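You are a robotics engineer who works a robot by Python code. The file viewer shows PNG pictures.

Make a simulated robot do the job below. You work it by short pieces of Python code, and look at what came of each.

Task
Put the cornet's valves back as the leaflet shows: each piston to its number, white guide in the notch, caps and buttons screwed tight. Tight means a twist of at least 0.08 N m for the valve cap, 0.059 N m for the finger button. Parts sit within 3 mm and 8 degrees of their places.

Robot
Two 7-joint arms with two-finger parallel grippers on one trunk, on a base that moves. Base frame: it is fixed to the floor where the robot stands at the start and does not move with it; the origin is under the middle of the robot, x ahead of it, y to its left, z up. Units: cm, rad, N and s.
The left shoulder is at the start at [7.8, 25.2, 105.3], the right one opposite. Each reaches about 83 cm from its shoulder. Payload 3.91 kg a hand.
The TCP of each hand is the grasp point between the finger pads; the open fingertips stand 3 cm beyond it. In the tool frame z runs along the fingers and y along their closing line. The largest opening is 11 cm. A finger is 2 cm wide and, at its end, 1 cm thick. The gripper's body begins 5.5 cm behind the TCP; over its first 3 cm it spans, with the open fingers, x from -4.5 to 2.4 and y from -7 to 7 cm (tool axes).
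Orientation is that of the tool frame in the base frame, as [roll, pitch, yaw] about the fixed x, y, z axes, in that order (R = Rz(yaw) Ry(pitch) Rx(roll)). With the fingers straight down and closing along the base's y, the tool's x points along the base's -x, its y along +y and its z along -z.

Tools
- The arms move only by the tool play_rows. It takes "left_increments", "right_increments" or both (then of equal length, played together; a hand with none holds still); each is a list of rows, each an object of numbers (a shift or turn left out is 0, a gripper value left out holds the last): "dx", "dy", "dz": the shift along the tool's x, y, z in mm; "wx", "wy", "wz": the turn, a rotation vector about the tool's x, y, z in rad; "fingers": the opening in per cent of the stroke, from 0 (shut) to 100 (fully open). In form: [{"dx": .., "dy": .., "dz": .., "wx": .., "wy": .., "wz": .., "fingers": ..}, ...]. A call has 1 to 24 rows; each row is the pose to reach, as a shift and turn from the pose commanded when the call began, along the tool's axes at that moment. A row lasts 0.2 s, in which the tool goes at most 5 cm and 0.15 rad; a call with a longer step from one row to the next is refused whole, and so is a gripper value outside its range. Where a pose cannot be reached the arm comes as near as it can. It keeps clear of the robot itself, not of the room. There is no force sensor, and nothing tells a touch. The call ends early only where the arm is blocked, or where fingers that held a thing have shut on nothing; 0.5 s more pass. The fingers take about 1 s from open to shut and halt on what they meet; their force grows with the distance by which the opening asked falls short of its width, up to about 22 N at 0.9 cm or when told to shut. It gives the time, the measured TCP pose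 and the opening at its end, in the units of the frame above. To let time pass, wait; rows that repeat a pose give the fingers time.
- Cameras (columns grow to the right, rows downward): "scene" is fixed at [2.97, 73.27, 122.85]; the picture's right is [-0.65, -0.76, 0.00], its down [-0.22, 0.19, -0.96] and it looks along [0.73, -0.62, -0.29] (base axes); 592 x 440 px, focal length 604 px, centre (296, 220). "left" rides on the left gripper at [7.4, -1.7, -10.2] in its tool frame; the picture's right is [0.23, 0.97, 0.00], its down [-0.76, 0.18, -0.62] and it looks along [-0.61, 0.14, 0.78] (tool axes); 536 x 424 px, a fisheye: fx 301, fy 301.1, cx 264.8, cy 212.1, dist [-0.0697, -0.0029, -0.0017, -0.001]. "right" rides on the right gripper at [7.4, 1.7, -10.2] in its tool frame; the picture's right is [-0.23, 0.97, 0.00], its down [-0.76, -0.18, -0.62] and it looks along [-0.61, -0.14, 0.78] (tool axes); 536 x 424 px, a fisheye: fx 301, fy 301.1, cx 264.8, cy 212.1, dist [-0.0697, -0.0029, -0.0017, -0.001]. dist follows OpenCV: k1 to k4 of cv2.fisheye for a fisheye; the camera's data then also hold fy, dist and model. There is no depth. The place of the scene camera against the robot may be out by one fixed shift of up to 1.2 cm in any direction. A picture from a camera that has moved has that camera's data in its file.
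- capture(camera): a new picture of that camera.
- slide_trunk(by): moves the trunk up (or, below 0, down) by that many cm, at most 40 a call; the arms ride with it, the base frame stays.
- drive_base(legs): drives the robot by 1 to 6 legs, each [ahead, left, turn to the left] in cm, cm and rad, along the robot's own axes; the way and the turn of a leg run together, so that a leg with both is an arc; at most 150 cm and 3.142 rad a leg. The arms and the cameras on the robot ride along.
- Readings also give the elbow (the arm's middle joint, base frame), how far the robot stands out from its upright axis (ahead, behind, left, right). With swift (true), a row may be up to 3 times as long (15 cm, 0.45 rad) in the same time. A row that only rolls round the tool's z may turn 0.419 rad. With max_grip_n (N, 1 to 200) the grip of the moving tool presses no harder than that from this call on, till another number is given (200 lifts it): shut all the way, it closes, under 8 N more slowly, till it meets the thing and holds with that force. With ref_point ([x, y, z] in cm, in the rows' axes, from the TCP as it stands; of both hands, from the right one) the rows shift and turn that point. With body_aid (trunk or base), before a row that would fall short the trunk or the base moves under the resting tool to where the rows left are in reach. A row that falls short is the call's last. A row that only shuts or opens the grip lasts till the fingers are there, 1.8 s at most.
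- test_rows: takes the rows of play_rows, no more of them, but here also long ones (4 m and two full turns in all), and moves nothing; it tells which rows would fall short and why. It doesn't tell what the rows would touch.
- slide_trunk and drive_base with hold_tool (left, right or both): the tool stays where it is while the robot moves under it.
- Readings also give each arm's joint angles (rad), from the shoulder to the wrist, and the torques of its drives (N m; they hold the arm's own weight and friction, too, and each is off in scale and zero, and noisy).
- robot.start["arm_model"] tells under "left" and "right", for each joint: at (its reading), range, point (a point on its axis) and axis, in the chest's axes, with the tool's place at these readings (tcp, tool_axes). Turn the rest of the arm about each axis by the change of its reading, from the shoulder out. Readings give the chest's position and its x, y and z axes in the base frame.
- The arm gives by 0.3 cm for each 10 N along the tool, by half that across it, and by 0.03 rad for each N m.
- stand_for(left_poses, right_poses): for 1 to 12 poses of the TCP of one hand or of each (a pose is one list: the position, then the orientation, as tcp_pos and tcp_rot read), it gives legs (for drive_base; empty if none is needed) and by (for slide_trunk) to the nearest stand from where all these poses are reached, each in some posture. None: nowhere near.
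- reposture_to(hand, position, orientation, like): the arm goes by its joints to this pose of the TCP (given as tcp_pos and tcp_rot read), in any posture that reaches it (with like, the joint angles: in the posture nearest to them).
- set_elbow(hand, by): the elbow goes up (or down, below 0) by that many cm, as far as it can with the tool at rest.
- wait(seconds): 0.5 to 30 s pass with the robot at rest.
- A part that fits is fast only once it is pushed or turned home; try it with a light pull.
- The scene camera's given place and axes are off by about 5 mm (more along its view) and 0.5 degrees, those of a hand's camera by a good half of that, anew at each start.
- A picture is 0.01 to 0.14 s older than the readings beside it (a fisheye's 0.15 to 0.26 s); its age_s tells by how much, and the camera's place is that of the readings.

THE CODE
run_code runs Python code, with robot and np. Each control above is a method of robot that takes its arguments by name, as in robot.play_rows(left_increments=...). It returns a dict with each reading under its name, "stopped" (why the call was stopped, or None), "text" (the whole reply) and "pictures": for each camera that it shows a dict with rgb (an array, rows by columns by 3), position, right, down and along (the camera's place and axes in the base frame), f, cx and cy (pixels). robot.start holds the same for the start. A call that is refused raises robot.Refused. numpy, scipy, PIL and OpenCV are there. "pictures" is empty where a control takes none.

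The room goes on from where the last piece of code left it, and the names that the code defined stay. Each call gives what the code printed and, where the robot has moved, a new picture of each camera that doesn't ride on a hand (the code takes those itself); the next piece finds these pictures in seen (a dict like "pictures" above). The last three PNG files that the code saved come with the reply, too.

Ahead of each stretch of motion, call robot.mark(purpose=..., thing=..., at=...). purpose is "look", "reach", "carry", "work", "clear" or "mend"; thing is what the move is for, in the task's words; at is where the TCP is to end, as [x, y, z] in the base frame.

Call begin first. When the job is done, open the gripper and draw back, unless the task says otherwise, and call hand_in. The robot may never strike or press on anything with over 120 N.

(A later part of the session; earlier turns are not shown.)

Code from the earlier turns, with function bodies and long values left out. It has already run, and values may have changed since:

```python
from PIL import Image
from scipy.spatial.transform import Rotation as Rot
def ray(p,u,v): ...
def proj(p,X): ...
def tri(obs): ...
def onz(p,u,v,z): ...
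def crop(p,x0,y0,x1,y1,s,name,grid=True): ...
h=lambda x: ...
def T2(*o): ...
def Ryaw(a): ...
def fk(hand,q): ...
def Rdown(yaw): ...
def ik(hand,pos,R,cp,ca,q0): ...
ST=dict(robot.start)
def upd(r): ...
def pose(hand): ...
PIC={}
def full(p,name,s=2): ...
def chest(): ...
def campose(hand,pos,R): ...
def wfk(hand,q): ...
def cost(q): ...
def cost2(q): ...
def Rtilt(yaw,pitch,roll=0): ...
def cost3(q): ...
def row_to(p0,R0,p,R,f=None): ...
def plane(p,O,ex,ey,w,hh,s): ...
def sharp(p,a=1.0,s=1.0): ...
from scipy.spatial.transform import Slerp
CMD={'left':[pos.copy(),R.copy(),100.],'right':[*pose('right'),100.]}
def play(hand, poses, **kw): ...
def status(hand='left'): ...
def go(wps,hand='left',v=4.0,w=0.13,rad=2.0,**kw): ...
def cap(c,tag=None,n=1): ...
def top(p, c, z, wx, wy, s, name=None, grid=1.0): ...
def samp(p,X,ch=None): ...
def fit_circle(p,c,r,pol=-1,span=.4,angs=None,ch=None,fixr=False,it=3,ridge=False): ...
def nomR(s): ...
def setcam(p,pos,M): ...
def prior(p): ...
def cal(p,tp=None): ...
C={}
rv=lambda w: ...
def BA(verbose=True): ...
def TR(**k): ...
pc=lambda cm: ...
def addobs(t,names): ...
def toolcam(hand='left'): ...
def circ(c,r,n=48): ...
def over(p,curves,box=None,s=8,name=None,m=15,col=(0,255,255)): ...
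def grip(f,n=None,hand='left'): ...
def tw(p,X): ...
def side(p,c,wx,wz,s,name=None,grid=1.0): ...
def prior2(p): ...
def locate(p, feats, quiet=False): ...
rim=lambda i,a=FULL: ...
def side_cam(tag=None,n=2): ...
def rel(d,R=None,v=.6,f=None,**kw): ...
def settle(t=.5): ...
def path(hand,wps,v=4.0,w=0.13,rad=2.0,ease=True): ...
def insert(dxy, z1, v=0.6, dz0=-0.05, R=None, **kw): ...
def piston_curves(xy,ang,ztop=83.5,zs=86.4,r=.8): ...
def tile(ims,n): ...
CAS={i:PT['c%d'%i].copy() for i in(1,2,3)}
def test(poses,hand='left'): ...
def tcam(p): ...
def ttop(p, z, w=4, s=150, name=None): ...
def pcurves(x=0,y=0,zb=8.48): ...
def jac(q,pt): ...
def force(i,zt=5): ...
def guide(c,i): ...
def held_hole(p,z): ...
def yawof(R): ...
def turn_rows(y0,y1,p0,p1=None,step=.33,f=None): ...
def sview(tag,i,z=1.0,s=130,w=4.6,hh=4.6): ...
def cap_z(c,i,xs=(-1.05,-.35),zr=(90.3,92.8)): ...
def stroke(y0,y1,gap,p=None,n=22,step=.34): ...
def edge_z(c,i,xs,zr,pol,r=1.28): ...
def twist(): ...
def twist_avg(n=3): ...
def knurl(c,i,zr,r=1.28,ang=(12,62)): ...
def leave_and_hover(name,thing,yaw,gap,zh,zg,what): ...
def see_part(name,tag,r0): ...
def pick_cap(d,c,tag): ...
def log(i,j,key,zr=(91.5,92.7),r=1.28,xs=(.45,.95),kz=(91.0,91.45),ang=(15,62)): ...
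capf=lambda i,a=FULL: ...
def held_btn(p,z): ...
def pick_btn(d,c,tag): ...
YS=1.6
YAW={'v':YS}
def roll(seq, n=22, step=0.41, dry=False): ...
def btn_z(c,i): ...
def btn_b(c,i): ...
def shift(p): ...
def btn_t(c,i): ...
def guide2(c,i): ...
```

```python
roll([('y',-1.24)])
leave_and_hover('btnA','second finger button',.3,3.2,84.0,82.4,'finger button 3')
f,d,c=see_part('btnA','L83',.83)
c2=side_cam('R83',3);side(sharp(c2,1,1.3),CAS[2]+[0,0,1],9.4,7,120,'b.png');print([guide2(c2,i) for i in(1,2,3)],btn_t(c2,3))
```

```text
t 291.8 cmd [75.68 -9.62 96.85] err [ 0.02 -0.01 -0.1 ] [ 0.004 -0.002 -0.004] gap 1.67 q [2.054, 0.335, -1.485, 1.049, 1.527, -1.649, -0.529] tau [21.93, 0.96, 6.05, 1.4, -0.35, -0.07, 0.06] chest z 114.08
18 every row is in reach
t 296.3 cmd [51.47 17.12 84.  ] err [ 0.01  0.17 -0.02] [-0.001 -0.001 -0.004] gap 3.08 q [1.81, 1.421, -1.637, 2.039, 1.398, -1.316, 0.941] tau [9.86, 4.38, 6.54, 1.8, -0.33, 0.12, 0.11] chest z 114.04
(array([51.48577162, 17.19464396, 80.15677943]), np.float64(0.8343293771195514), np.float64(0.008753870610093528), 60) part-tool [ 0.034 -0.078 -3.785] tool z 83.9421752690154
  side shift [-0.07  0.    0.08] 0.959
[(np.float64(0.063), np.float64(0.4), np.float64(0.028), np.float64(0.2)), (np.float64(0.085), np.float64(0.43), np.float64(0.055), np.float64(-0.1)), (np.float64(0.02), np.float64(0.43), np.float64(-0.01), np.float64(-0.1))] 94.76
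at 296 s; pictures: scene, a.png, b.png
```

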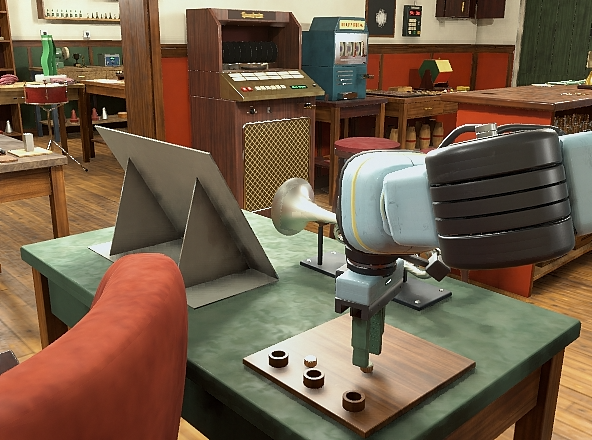

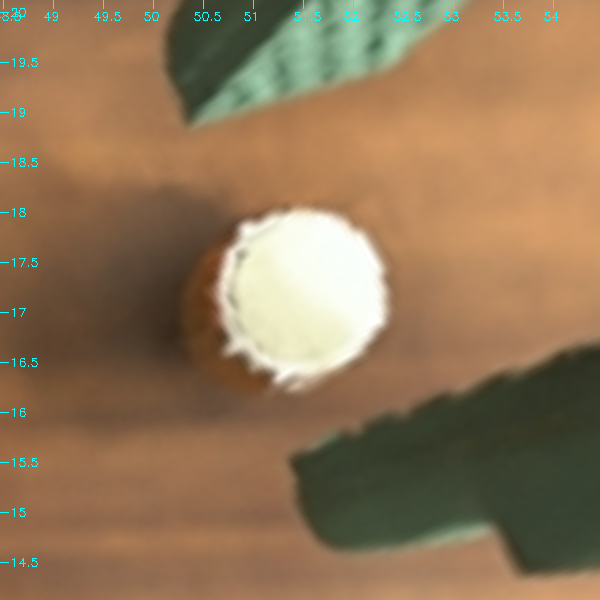

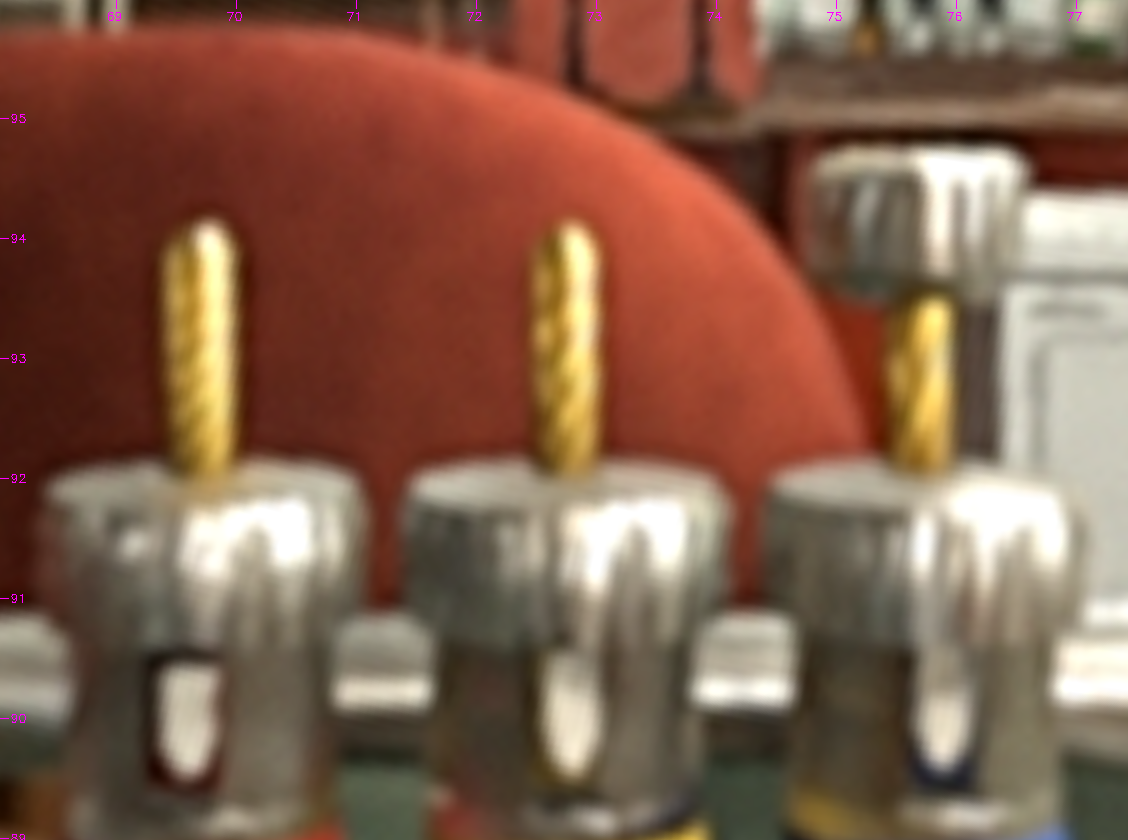

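```python
def soft(ps):
    # stretch the end of a path so that the arm is at rest when the pictures are taken
    (a,Ra,fa),(b,Rb,fb)=ps[-3],ps[-1];sl=Slerp([0,1],Rot.from_matrix([Ra,Rb]))
    return ps[:-2]+[(a+(b-a)*s,sl(s).as_matrix(),fb) for s in(.7,.96,1)]
HELD=pick_btn(d,c,'L84')
robot.mark(purpose='carry',thing='finger button onto stem 1',at=[69.73,-9.85,96.9])
p0=CMD['left'][0];Rp=Rdown(YS);tp=np.array([69.71,-9.8,97.8])-np.r_[(Rp@[HELD[0],HELD[1],0])[:2],0]
play('left',soft(path('left',[(p0+[0,0,6],None,None),(p0+[5,-8,15],Rdown(.75),None),(tp+[-.6,1.4,2.7],Rp,None),(tp,None,None)],rad=3)));status()
p=cap('left','L85',2);c=C['L85']=locate(p,[capf(1,np.arange(170,350,5)),capf(2,np.arange(150,400,5)),capf(3,np.arange(130,400,5))])
HELD=held_btn(p,HELD[2]);print('button',(tw(c,HELD)-CAS[1]).round(2))
over(c,[circ(capf(i)[0],1.27) for i in(1,2,3)]+[circ(CAS[i]+[0,0,2.6],.15,12) for i in(1,2)]+[tw(c,circ(HELD,.83))],s=7,m=10,name='a.png')
side(sharp(side_cam('R85'),1,1.3),CAS[1]+[0,0,2.5],6,6,150,'b.png',.5);
s_=cal(cap('scene',None,2));crop(s_,365,185,415,225,18,'c.png');
```

```text
t 297.5 cmd [51.51 17.04 82.46] err [-0.11  0.05  0.08] [-0.001 -0.001 -0.004] gap 3.08 q [1.78, 1.407, -1.649, 2.023, 1.375, -1.283, 0.946] tau [10.01, 4.69, 6.03, 2.06, -0.3, 0.15, 0.12] chest z 114.04
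t 298.3 cmd [51.51 17.04 82.46] err [-0.11  0.05  0.07] [-0.001 -0.001 -0.004] gap 1.65 q [1.78, 1.407, -1.649, 2.023, 1.375, -1.283, 0.948] tau [9.99, 4.95, 6.51, 2.22, -0.2, 0.01, 0.09] chest z 114.04
  button in tool [-0.006  0.011  2.362] 0.832 0.011
t 301.7 cmd [69.72 -9.81 97.8 ] err [ 0.13  0.1  -0.09] [-0.006 -0.001 -0.   ] gap 1.65 q [2.075, 0.49, -1.496, 1.412, 1.581, -1.653, 2.529] tau [20.0, 1.3, 7.13, 1.33, -0.28, 0.12, 0.08] chest z 113.82
  feat [69.7 -9.8 91.9] (array([ 0.019, -0.038]), np.float64(0.026), 36, 36)
  feat [72.7 -9.8 91.9] (array([ 0.048, -0.016]), np.float64(0.008), 49, 50)
  feat [75.7 -9.7 91.9] (array([ 0.028, -0.016]), np.float64(0.007), 51, 54)
  tool at [69.764 -9.658 97.682] minus cmd [ 0.042  0.148 -0.118] minus reading [-0.035  0.021 -0.   ] rot vs cmd [-0.0051 -0.0017 -0.0002]
  button in tool [-0.052 -0.019  2.362] 0.786 0.021
button [0.05 0.23 3.83]
  side shift [-0.06  0.    0.05] 0.96
at 302 s; pictures: scene, a.png, b.png, c.png
```

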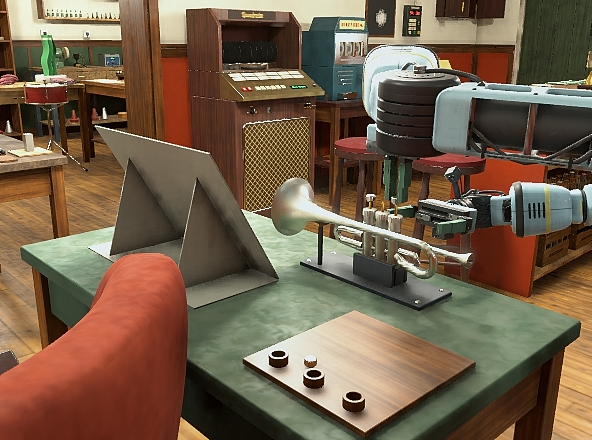

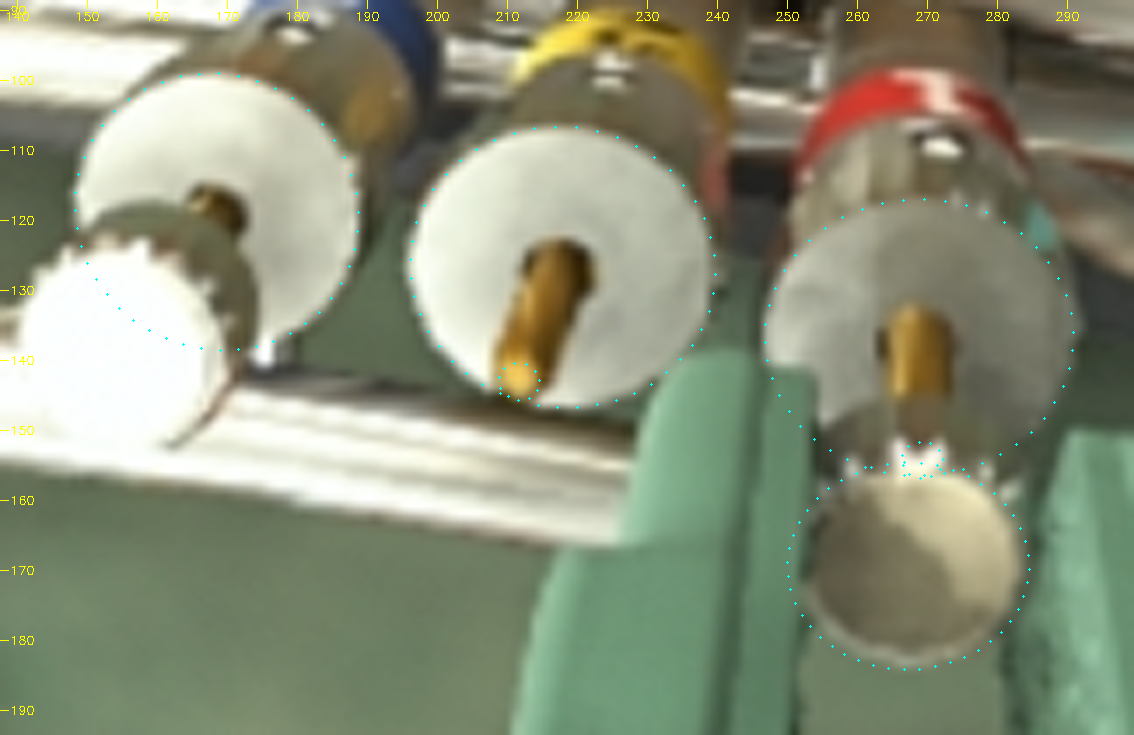

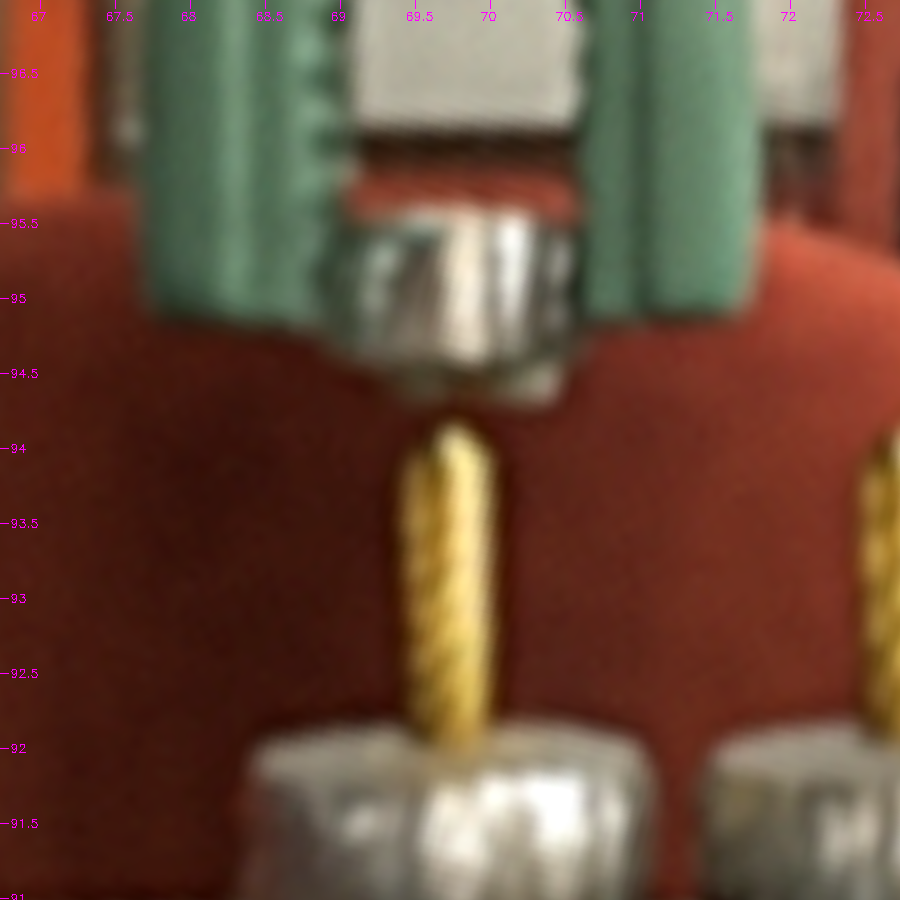

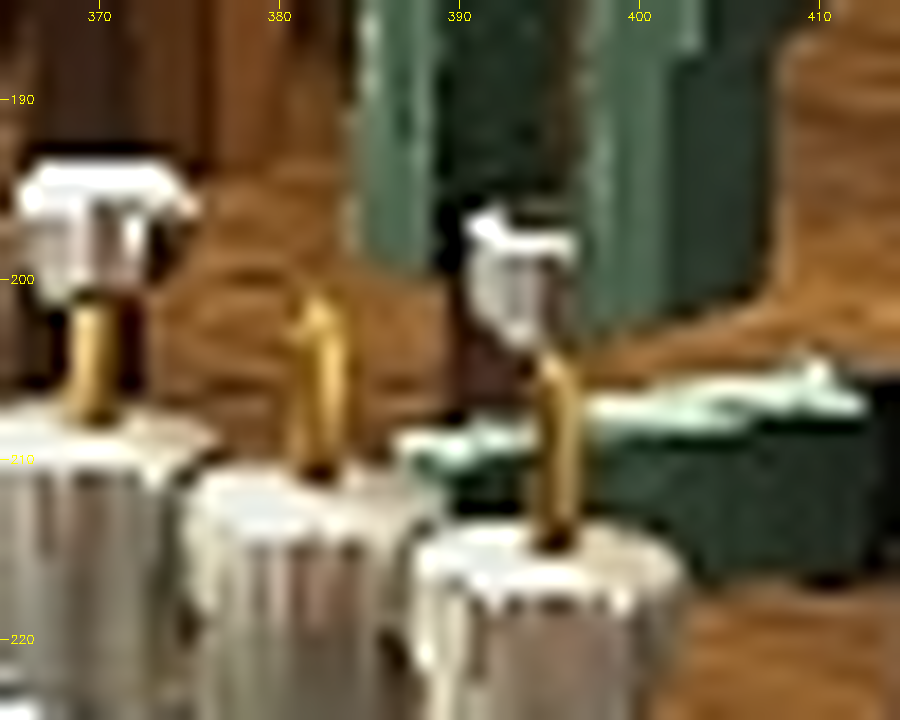

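```python
insert([-.06,-.12],96.72,v=.3,dz0=-.05);force(1,3)
p=cap('left','L86',2);c=C['L86']=locate(p,[capf(1,np.arange(170,350,5)),capf(2,np.arange(150,400,5)),capf(3,np.arange(130,400,5))])
print('button',(tw(c,HELD)-CAS[1]).round(2))
over(c,[circ(capf(i)[0],1.27) for i in(1,2)]+[tw(c,circ(HELD,.83))],s=7,m=10,name='a.png')
side(sharp(side_cam('R86'),1,1.3),CAS[1]+[0,0,2.5],6,6,150,'b.png',.5);print(btn_t(C['R86'],1),btn_b(C['R86'],1))
```

```text
t 303.2 cmd [69.66 -9.93 96.72] err [ 0.11 -0.05  0.39] [ 0.002 -0.    -0.   ] gap 1.65 q [2.065, 0.482, -1.499, 1.408, 1.573, -1.651, 2.531] tau [16.16, 0.76, 4.46, 1.19, -0.15, 0.25, 0.05] chest z 113.88
  force on hand [-0.4  0.8  8.2] twist -0.05
  feat [69.7 -9.8 91.9] (array([ 0.036, -0.03 ]), np.float64(0.022), 33, 36)
  feat [72.7 -9.8 91.9] (array([ 0.048, -0.024]), np.float64(0.004), 43, 50)
  feat [75.7 -9.7 91.9] (array([ 0.05 , -0.035]), np.float64(0.008), 51, 54)
  tool at [69.713 -9.96  97.151] minus cmd [ 0.052 -0.035  0.431] minus reading [-0.045  0.034 -0.013] rot vs cmd [ 0.0002 -0.0003 -0.    ]
button [ 0.   -0.06  3.3 ]
  side shift [-0.04  0.    0.03] 0.963
94.925 93.645
at 303 s; pictures: scene, a.png, b.png
```

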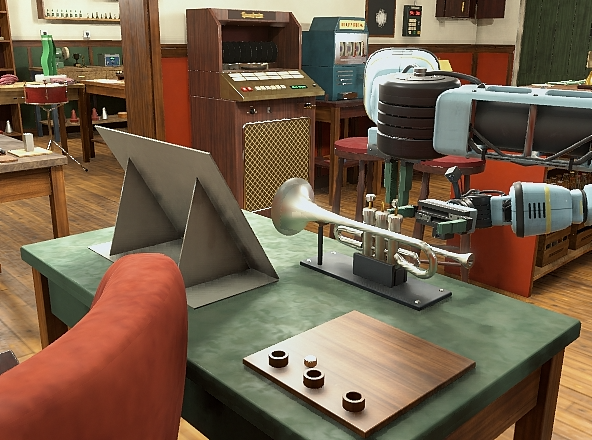

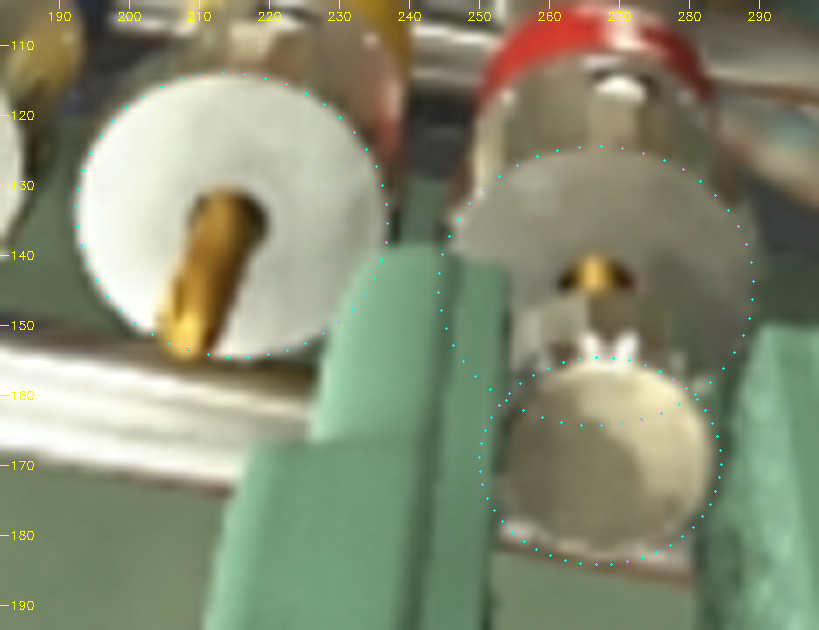

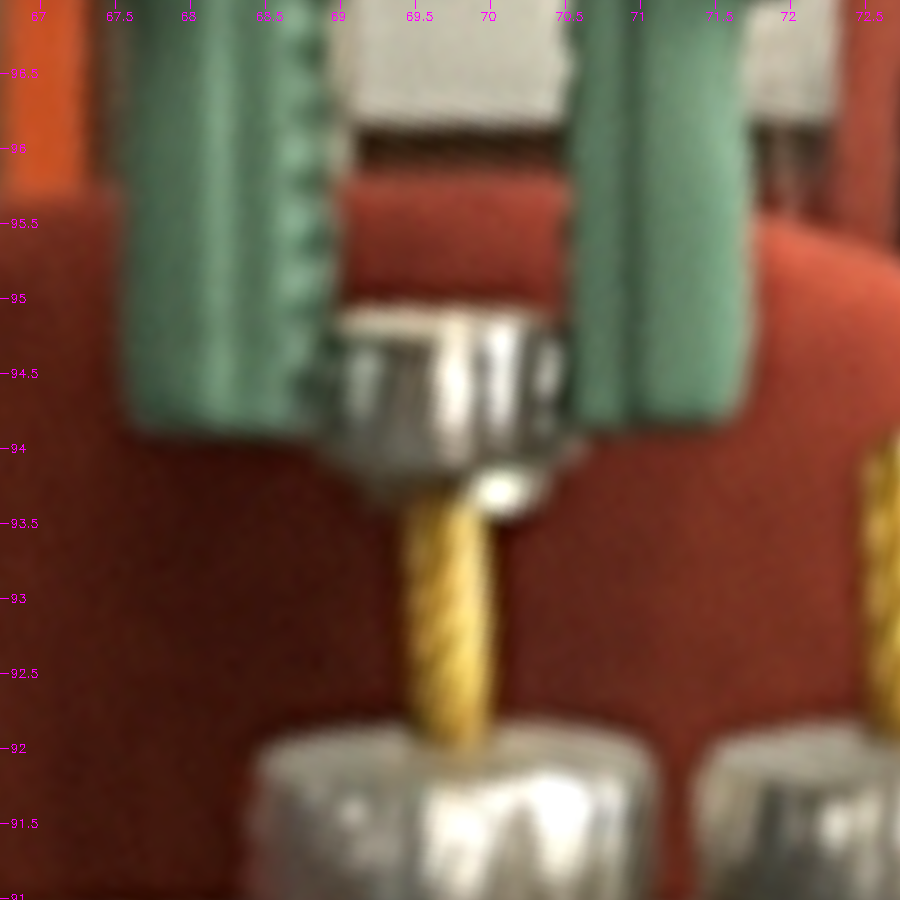

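```python
YAW['v']=YS
robot.mark(purpose='work',thing='screw finger button 1 tight',at=[69.68,-9.86,96.85])
roll([('y',-3.77)]);force(1,3);print('twist',twist())
shift([69.68,-9.86,96.88])
for j,t in enumerate(('R87','R88')):
    assert not ST['stopped']
    roll([('f',2.45),('y',1.93),('f',0)]);side_cam(t);print('== top',btn_t(C[t],1));assert 1.5<ST['left_finger_gap']<1.85 and btn_t(C[t],1)<94.97
    roll([('y',-3.77)]);force(1,3);print('== twist',twist())
roll([('f',2.45),('y',1.7),('f',0)]);side_cam('R89');print('== top',btn_t(C['R89'],1))
roll([('y',-1.2)]);force(1,3);side_cam('R90');print('== twist',twist(),'top',btn_t(C['R90'],1),guide2(C['R90'],1))
Image.fromarray(tile([sview(t,1,1.2,w=3.2,hh=7,s=120) for t in('R87','R88','R89','R90')],4)).save('b.png')
```

```text
t 306.5 cmd [69.66 -9.93 96.72] err [0.07 0.09 0.34] [ 0.002 -0.004 -0.001] gap 1.65 q [2.063, 0.483, -1.506, 1.41, 1.571, -1.642, -2.838] tau [17.17, 1.34, 4.45, 1.49, -0.14, 0.28, 0.05] chest z 114.04
  force on hand [-0.5  0.8  7.2] twist -0.05
twist 0.035
t 311.0 cmd [69.68 -9.86 96.88] err [0.   0.07 0.07] [ 0.002  0.    -0.001] gap 1.62 q [2.065, 0.483, -1.513, 1.41, 1.574, -1.642, 2.859] tau [20.75, 1.39, 6.99, 1.31, -0.11, 0.02, 0.01] chest z 113.92
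  side shift [-0.07  0.    0.06] 0.959
== top 94.9
t 314.3 cmd [69.68 -9.86 96.88] err [0.05 0.1  0.09] [-0.001 -0.002 -0.005] gap 1.62 q [2.046, 0.483, -1.485, 1.41, 1.555, -1.655, -2.841] tau [20.07, 0.71, 7.24, 1.4, -0.15, 0.08, 0.06] chest z 114.03
  force on hand [ 0.1  0.4 -0.2] twist -0.04
== twist 0.02500000000000001
t 318.4 cmd [69.68 -9.86 96.88] err [-0.01  0.12  0.05] [ 0.001 -0.     0.005] gap 1.68 q [2.061, 0.485, -1.508, 1.412, 1.571, -1.642, 2.866] tau [20.46, 1.46, 7.11, 1.46, -0.18, 0.06, 0.01] chest z 113.98
  side shift [-0.07  0.    0.06] 0.96
== top 94.84
t 321.8 cmd [69.68 -9.86 96.88] err [-0.01  0.12  0.06] [ 0.002 -0.002 -0.004] gap 1.67 q [2.047, 0.485, -1.491, 1.414, 1.557, -1.651, -2.84] tau [20.34, 0.3, 6.67, 1.73, 0.0, -0.05, 0.12] chest z 114.07
  force on hand [1.  0.3 0.1] twist 0.02
== twist -0.03499999999999999
t 326.0 cmd [69.68 -9.86 96.88] err [0.   0.08 0.07] [ 0.001 -0.     0.003] gap 1.65 q [2.07, 0.485, -1.515, 1.414, 1.576, -1.639, 2.637] tau [20.6, 1.16, 6.76, 0.62, -0.25, -0.01, 0.0] chest z 113.89
  side shift [-0.07  0.    0.05] 0.961
== top 94.795
t 328.0 cmd [69.68 -9.86 96.88] err [ 0.24  0.03 -0.05] [-0.004  0.001  0.003] gap 1.7 q [2.058, 0.483, -1.501, 1.405, 1.571, -1.644, -0.269] tau [20.53, 0.78, 6.62, 1.4, -0.28, -0.01, -0.02] chest z 114.02
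  force on hand [-0.1 -0.3  0.2] twist -0.12
  side shift [-0.05  0.    0.08] 0.96
== twist 0.10500000000000001 top 94.795 (np.float64(-0.085), np.float64(0.35), np.float64(0.085), np.float64(-10.8))
at 328 s; pictures: scene, b.png
```

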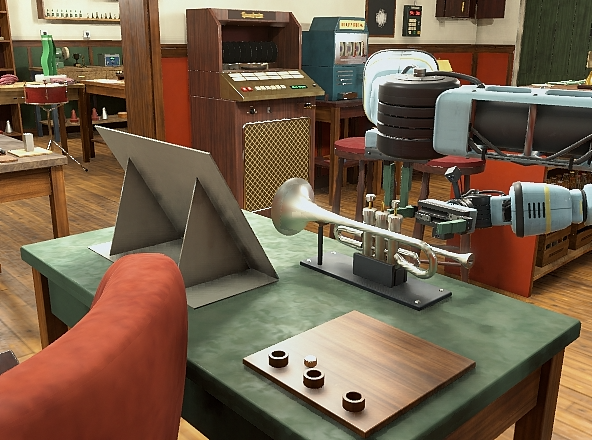

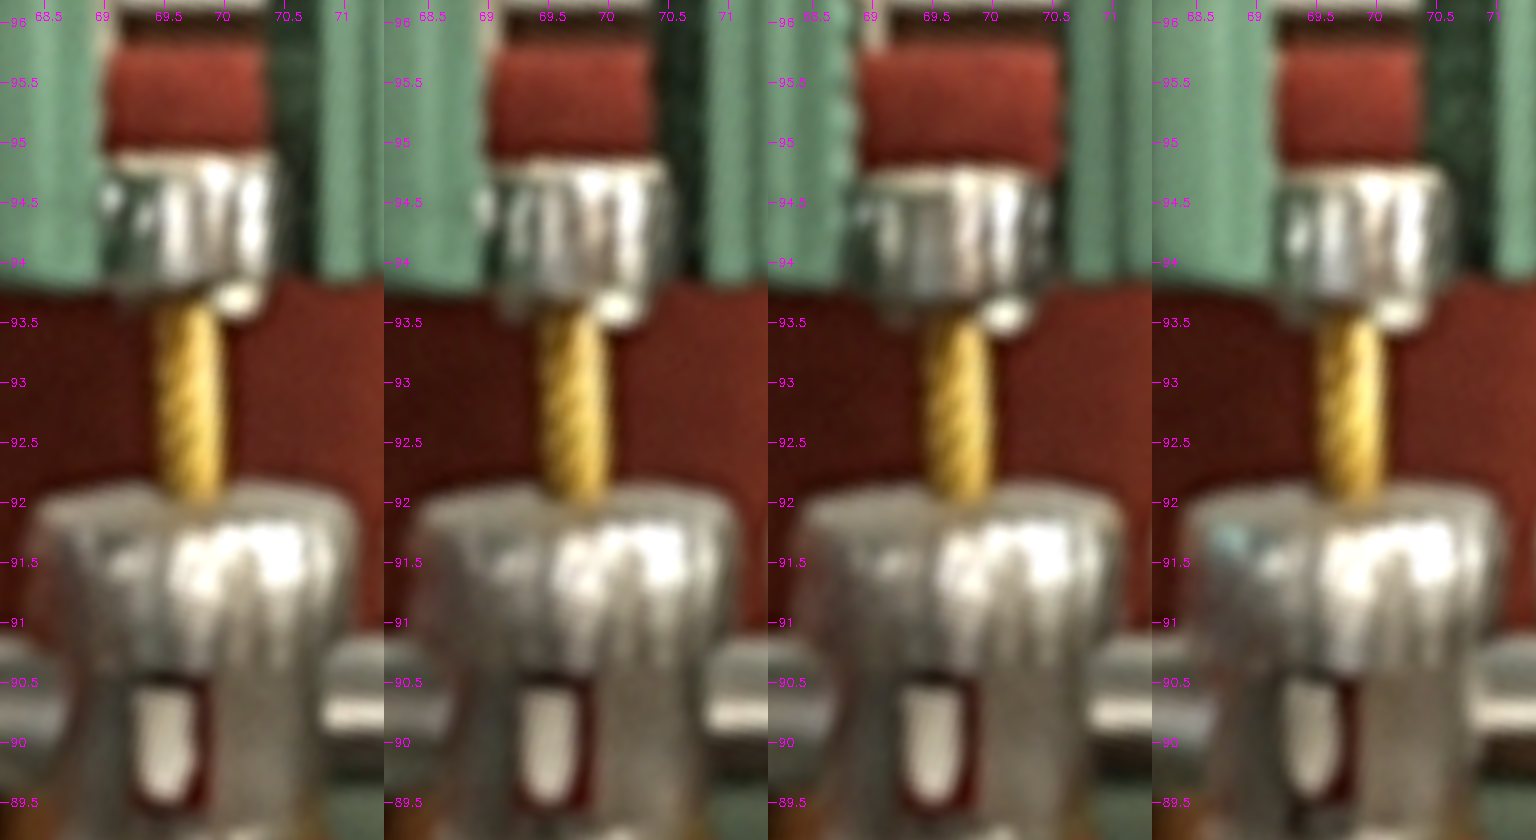

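```python
roll([('y',-1.45)]);force(1,3);side_cam('R91');print('== twist',twist(),'top',btn_t(C['R91'],1),guide2(C['R91'],1))
kb=lambda t,i:knurl(C[t],i,(93.95,94.5),.82,(-20,45))
print('knurl same',np.corrcoef(kb('R90',1),kb('R91',1))[0,1],np.corrcoef(kb('R89',1),kb('R90',1))[0,1])
Image.fromarray(tile([sview(t,1,1.2,w=3.2,hh=7,s=120) for t in('R90','R91')],2)).save('b.png')
```

```text
t 328.6 cmd [69.68 -9.86 96.88] err [ 0.21  0.07 -0.05] [ 0.    -0.001  0.004] gap 1.66 q [2.053, 0.485, -1.492, 1.412, 1.56, -1.649, -0.515] tau [19.92, -0.12, 7.3, 2.11, 0.27, 0.04, -0.06] chest z 114.02
  force on hand [ 1.8  1.4 -0.4] twist -0.16
  side shift [-0.1   0.    0.07] 0.957
== twist 0.14500000000000002 top 94.79 (np.float64(-0.08), np.float64(0.4), np.float64(0.078), np.float64(-10.1))
knurl same 0.9494224109475389 -0.7220887051179249
at 329 s; pictures: scene, b.png
```

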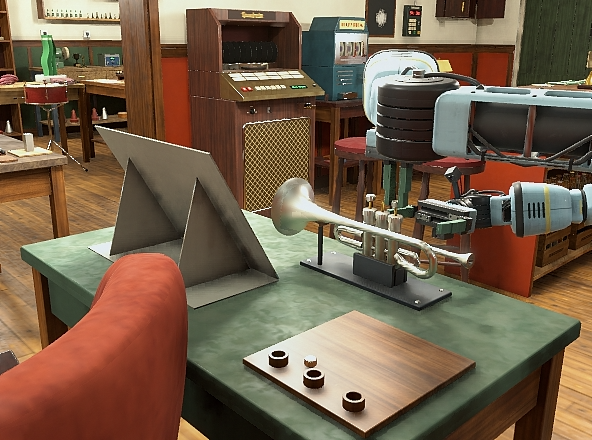

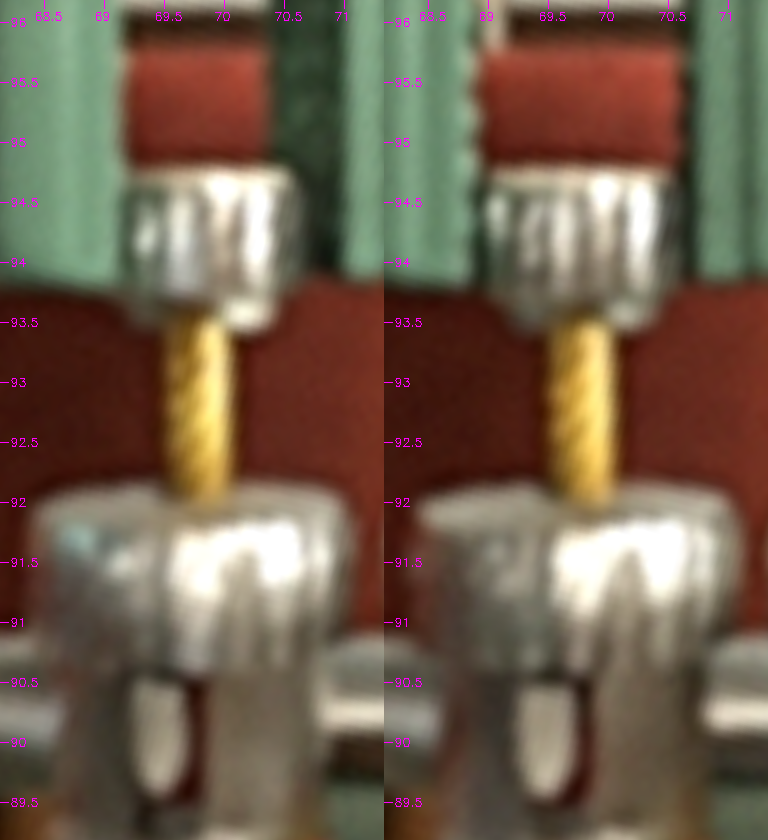

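```python
robot.mark(purpose='work',thing='centre the guide of piston 1 in its notch',at=[69.68,-9.86,96.88])
roll([('y',-1.28)],step=.06);side_cam('R92');g=guide2(C['R92'],1);print(g,twist())
if -5.5<g[3]<4:
    leave_and_hover('btnB','third finger button',.0,3.2,84.0,82.4,'finger button 1')
    f,d,c=see_part('btnB','L93',.83);full(PIC['L93'],'c.png')
    c2=side_cam('R93',3);side(sharp(c2,1,1.3),CAS[2]+[0,0,1],9.4,7,120,'b.png');print([guide2(c2,i) for i in(1,2,3)],btn_t(c2,1),btn_t(c2,3))
```

```text
t 329.6 cmd [69.68 -9.86 96.88] err [ 0.02  0.1  -0.13] [ 0.005 -0.001 -0.005] gap 1.66 q [2.059, 0.485, -1.51, 1.414, 1.569, -1.641, -0.349] tau [20.59, 0.34, 6.86, 1.71, 0.21, 0.11, 0.08] chest z 114.03
  side shift [-0.07  0.    0.02] 0.962
(np.float64(0.01), np.float64(0.37), np.float64(0.03), np.float64(-2.8)) 0.0050000000000000044
16 every row is in reach
t 333.6 cmd [57.46 22.   84.  ] err [ 0.09 -0.06  0.08] [-0.003 -0.001 -0.003] gap 3.04 q [1.789, 1.323, -1.562, 1.733, 1.47, -1.34, 0.422] tau [11.96, 4.4, 6.94, 1.78, -0.24, 0.08, 0.1] chest z 113.99
(array([57.5007266 , 21.89272059, 80.15588199]), np.float64(0.8274917170816352), np.float64(0.009312385774487064), 60) part-tool [-0.029 -0.017 -3.855] tool z 84.01089543352779
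  side shift [-0.07  0.    0.06] 0.958
[(np.float64(0.028), np.float64(0.39), np.float64(0.005), np.float64(-0.5)), (np.float64(0.08), np.float64(0.43), np.float64(0.048), np.float64(0.0)), (np.float64(0.023), np.float64(0.42), np.float64(-0.005), np.float64(-0.2))] 94.77 94.755
at 334 s; pictures: scene, a.png, c.png, b.png
```

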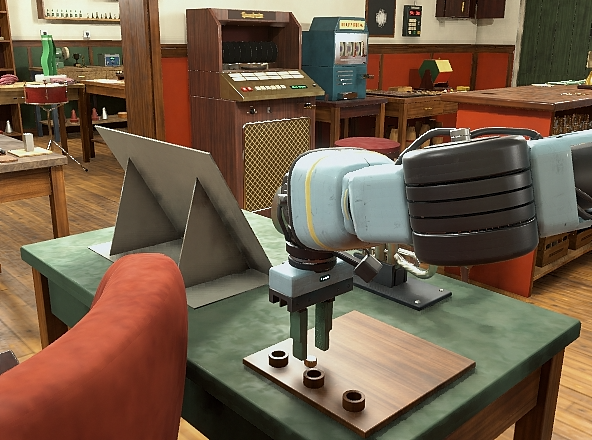

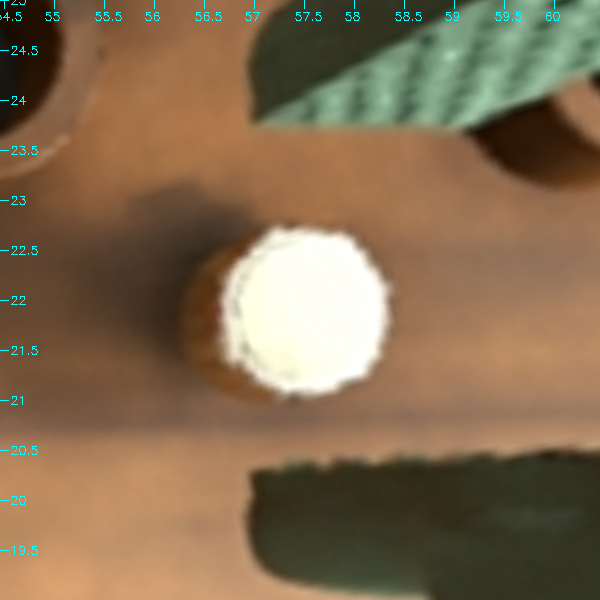

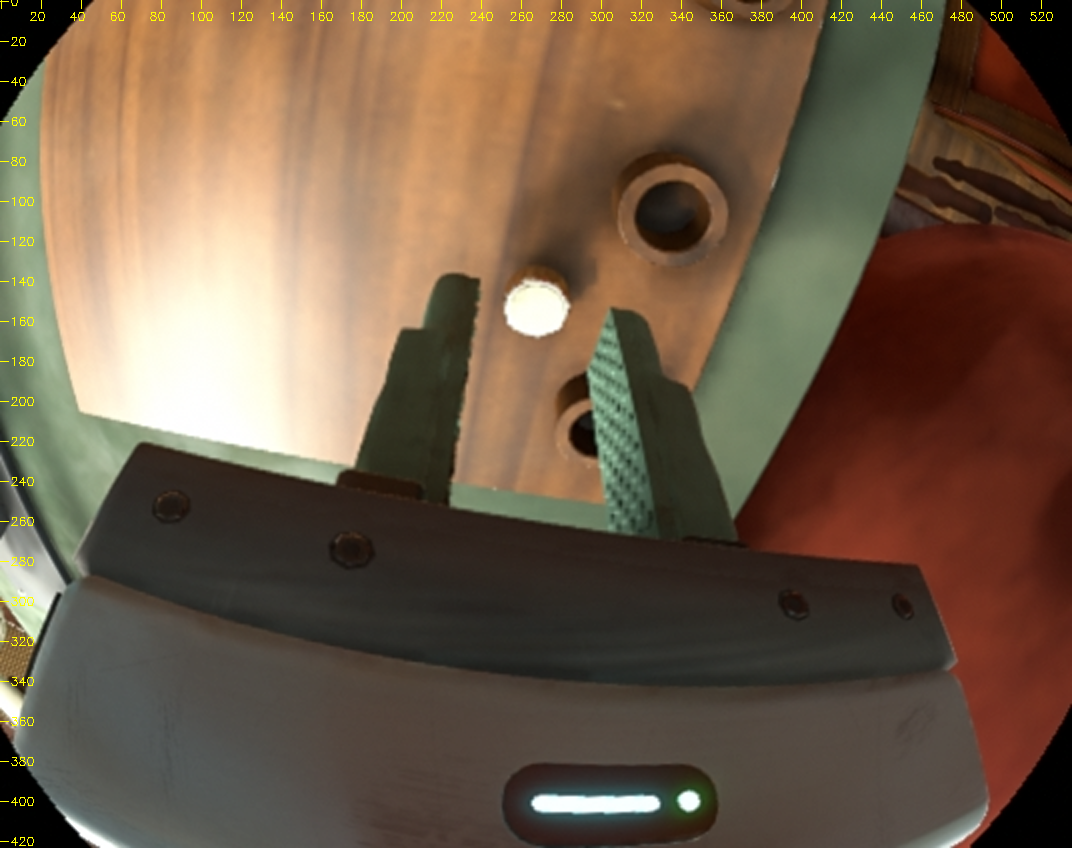

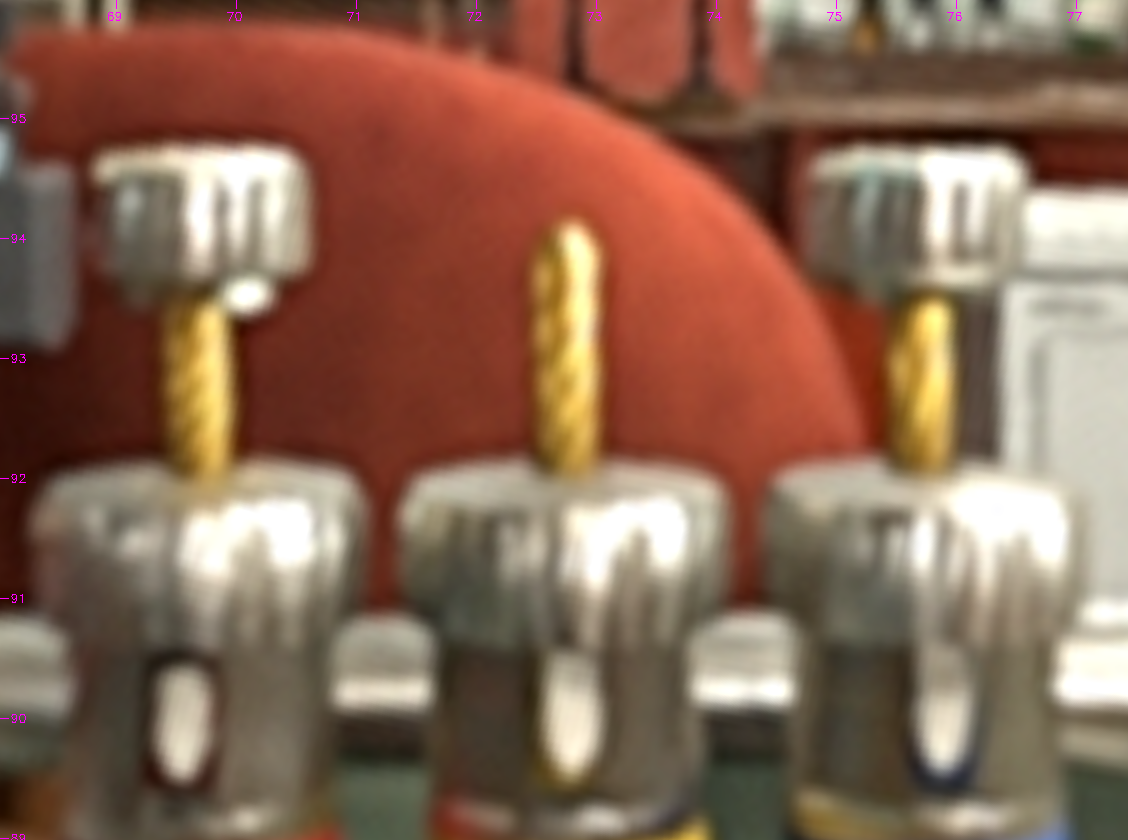

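```python
HELD=pick_btn(d,c,'L94')
YA3,YB3=.83,-.77
robot.mark(purpose='carry',thing='finger button onto stem 2',at=[72.76,-9.76,96.9])
p0=CMD['left'][0];Rp=Rdown(YA3);tp=np.array([72.72,-9.74,97.8])-np.r_[(Rp@[HELD[0],HELD[1],0])[:2],0]
play('left',soft(path('left',[(p0+[0,0,6],None,None),(p0+[4,-9,15],Rdown(.3),None),(tp+[-.6,1.4,2.7],Rp,None),(tp,None,None)],rad=3)));status()
p=cap('left','L95',2);c=C['L95']=locate(p,[capf(2,np.arange(130,320,5)),capf(1,np.arange(130,370,5))])
H2=held_btn(p,HELD[2]);print('button',(tw(c,HELD)-CAS[2]).round(2))
over(c,[circ(capf(i)[0],1.27) for i in(1,2)]+[tw(c,circ(HELD,.83))],s=7,m=10,name='a.png')
side(sharp(side_cam('R95'),1,1.3),CAS[2]+[0,0,2.5],8,6,150,'b.png',.5);
s_=cal(cap('scene',None,2));crop(s_,358,183,408,223,18,'c.png');
```

```text
t 334.6 cmd [57.43 21.99 82.39] err [ 0.05 -0.03  0.04] [-0.001 -0.001 -0.003] gap 3.04 q [1.759, 1.311, -1.571, 1.716, 1.456, -1.304, 0.422] tau [11.9, 4.64, 6.74, 1.47, -0.28, 0.08, 0.09] chest z 113.99
t 335.1 cmd [57.43 21.99 82.39] err [ 0.06 -0.03  0.02] [-0.001 -0.001 -0.003] gap 1.7 q [1.759, 1.311, -1.571, 1.716, 1.456, -1.304, 0.422] tau [12.41, 4.71, 7.03, 1.76, -0.19, 0.02, 0.05] chest z 113.99
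  button in tool [-2.300e-02 -2.000e-03  2.246e+00] 0.832 0.006
t 338.5 cmd [72.7  -9.76 97.8 ] err [-0.01 -0.05  0.06] [-0.003  0.    -0.003] gap 1.69 q [2.079, 0.415, -1.503, 1.241, 1.574, -1.655, 1.658] tau [21.2, 1.65, 6.49, 1.1, -0.17, 0.07, 0.08] chest z 114.0
  feat [72.7 -9.8 91.9] (array([0.044, 0.08 ]), np.float64(0.01), 38, 38)
  feat [69.7 -9.8 91.9] (array([0.071, 0.084]), np.float64(0.014), 48, 48)
  tool at [72.656 -9.87  97.899] minus cmd [-0.047 -0.114  0.099] minus reading [-0.064 -0.087  0.014] rot vs cmd [-0.0021  0.0003 -0.0028]
  button in tool [-0.033 -0.003  2.246] 0.839 0.011
button [-0.06 -0.1   4.17]
  side shift [-0.07  0.    0.05] 0.959
at 339 s; pictures: scene, a.png, b.png, c.png
```

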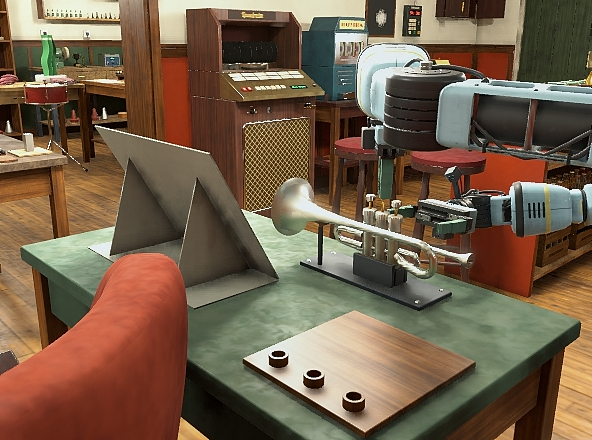

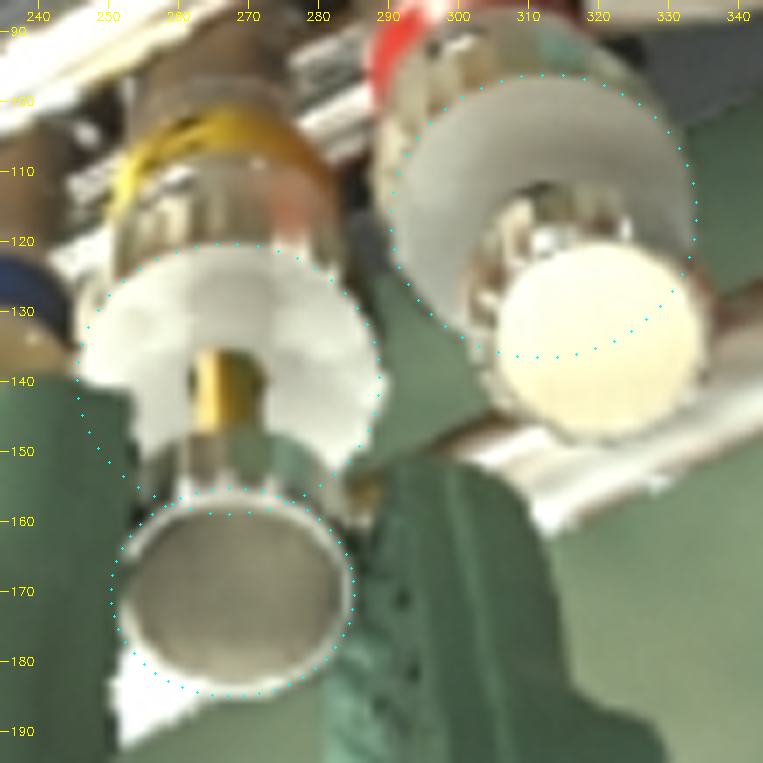

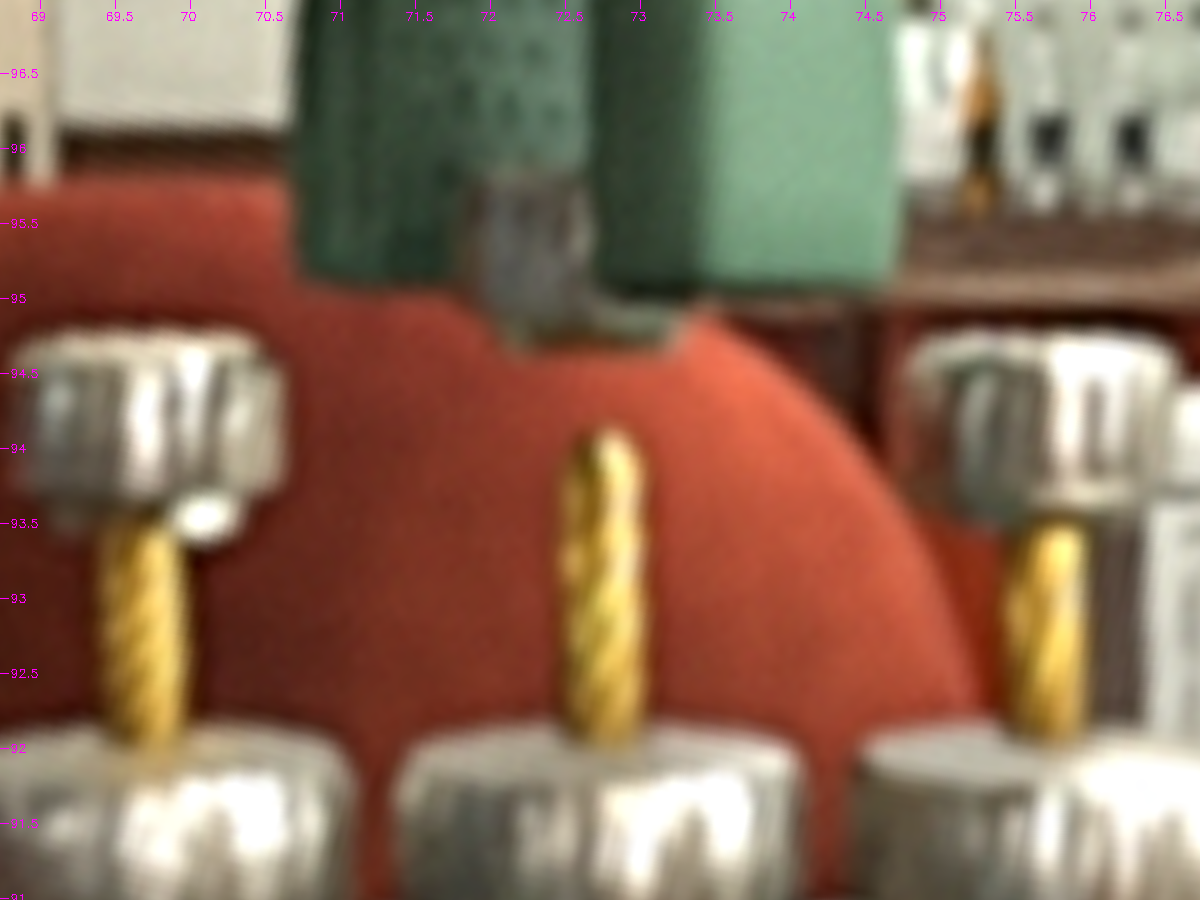

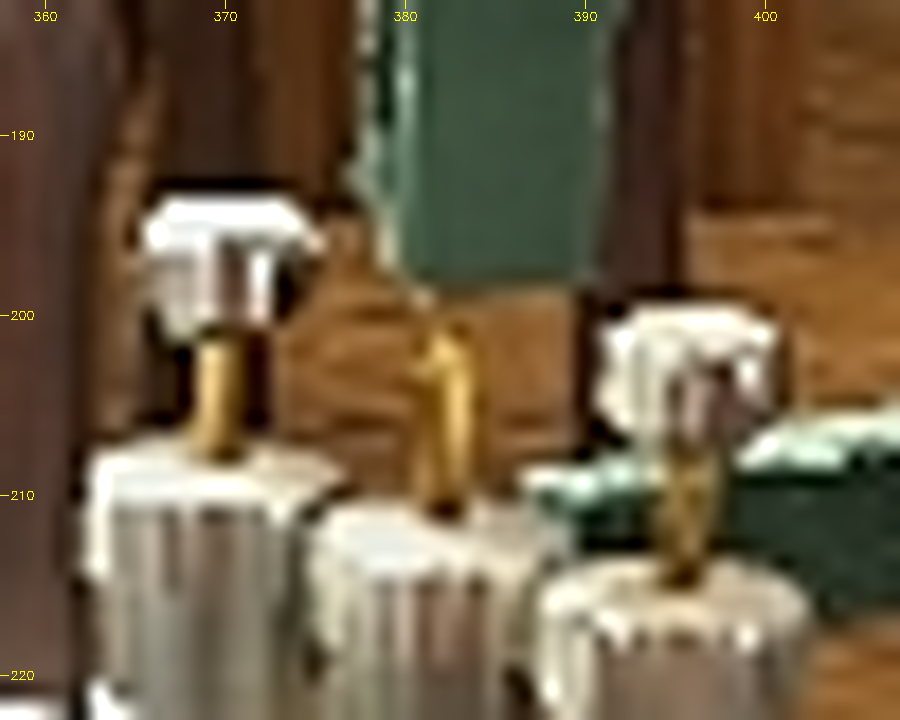

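```python
insert([.1,.11],96.68,v=.3,dz0=-.15);force(2,3)
side(sharp(side_cam('R96'),1,1.3),CAS[2]+[0,0,2.5],8,6,150,'b.png',.5);print(btn_b(C['R96'],2))
p=cap('left','L96',1);crop(p,190,80,350,220,5,'a.png');
```

```text
t 339.9 cmd [72.8  -9.65 96.68] err [ 0.11 -0.13  0.27] [-0.003  0.003 -0.003] gap 1.69 q [2.063, 0.415, -1.504, 1.23, 1.566, -1.644, 1.649] tau [18.12, 1.6, 5.02, 0.48, -0.48, 0.13, 0.11] chest z 113.92
  force on hand [-1.3 -0.6  5.4] twist 0.02
  side shift [-0.04  0.    0.03] 0.963
93.635
at 340 s; pictures: scene, b.png, a.png
```

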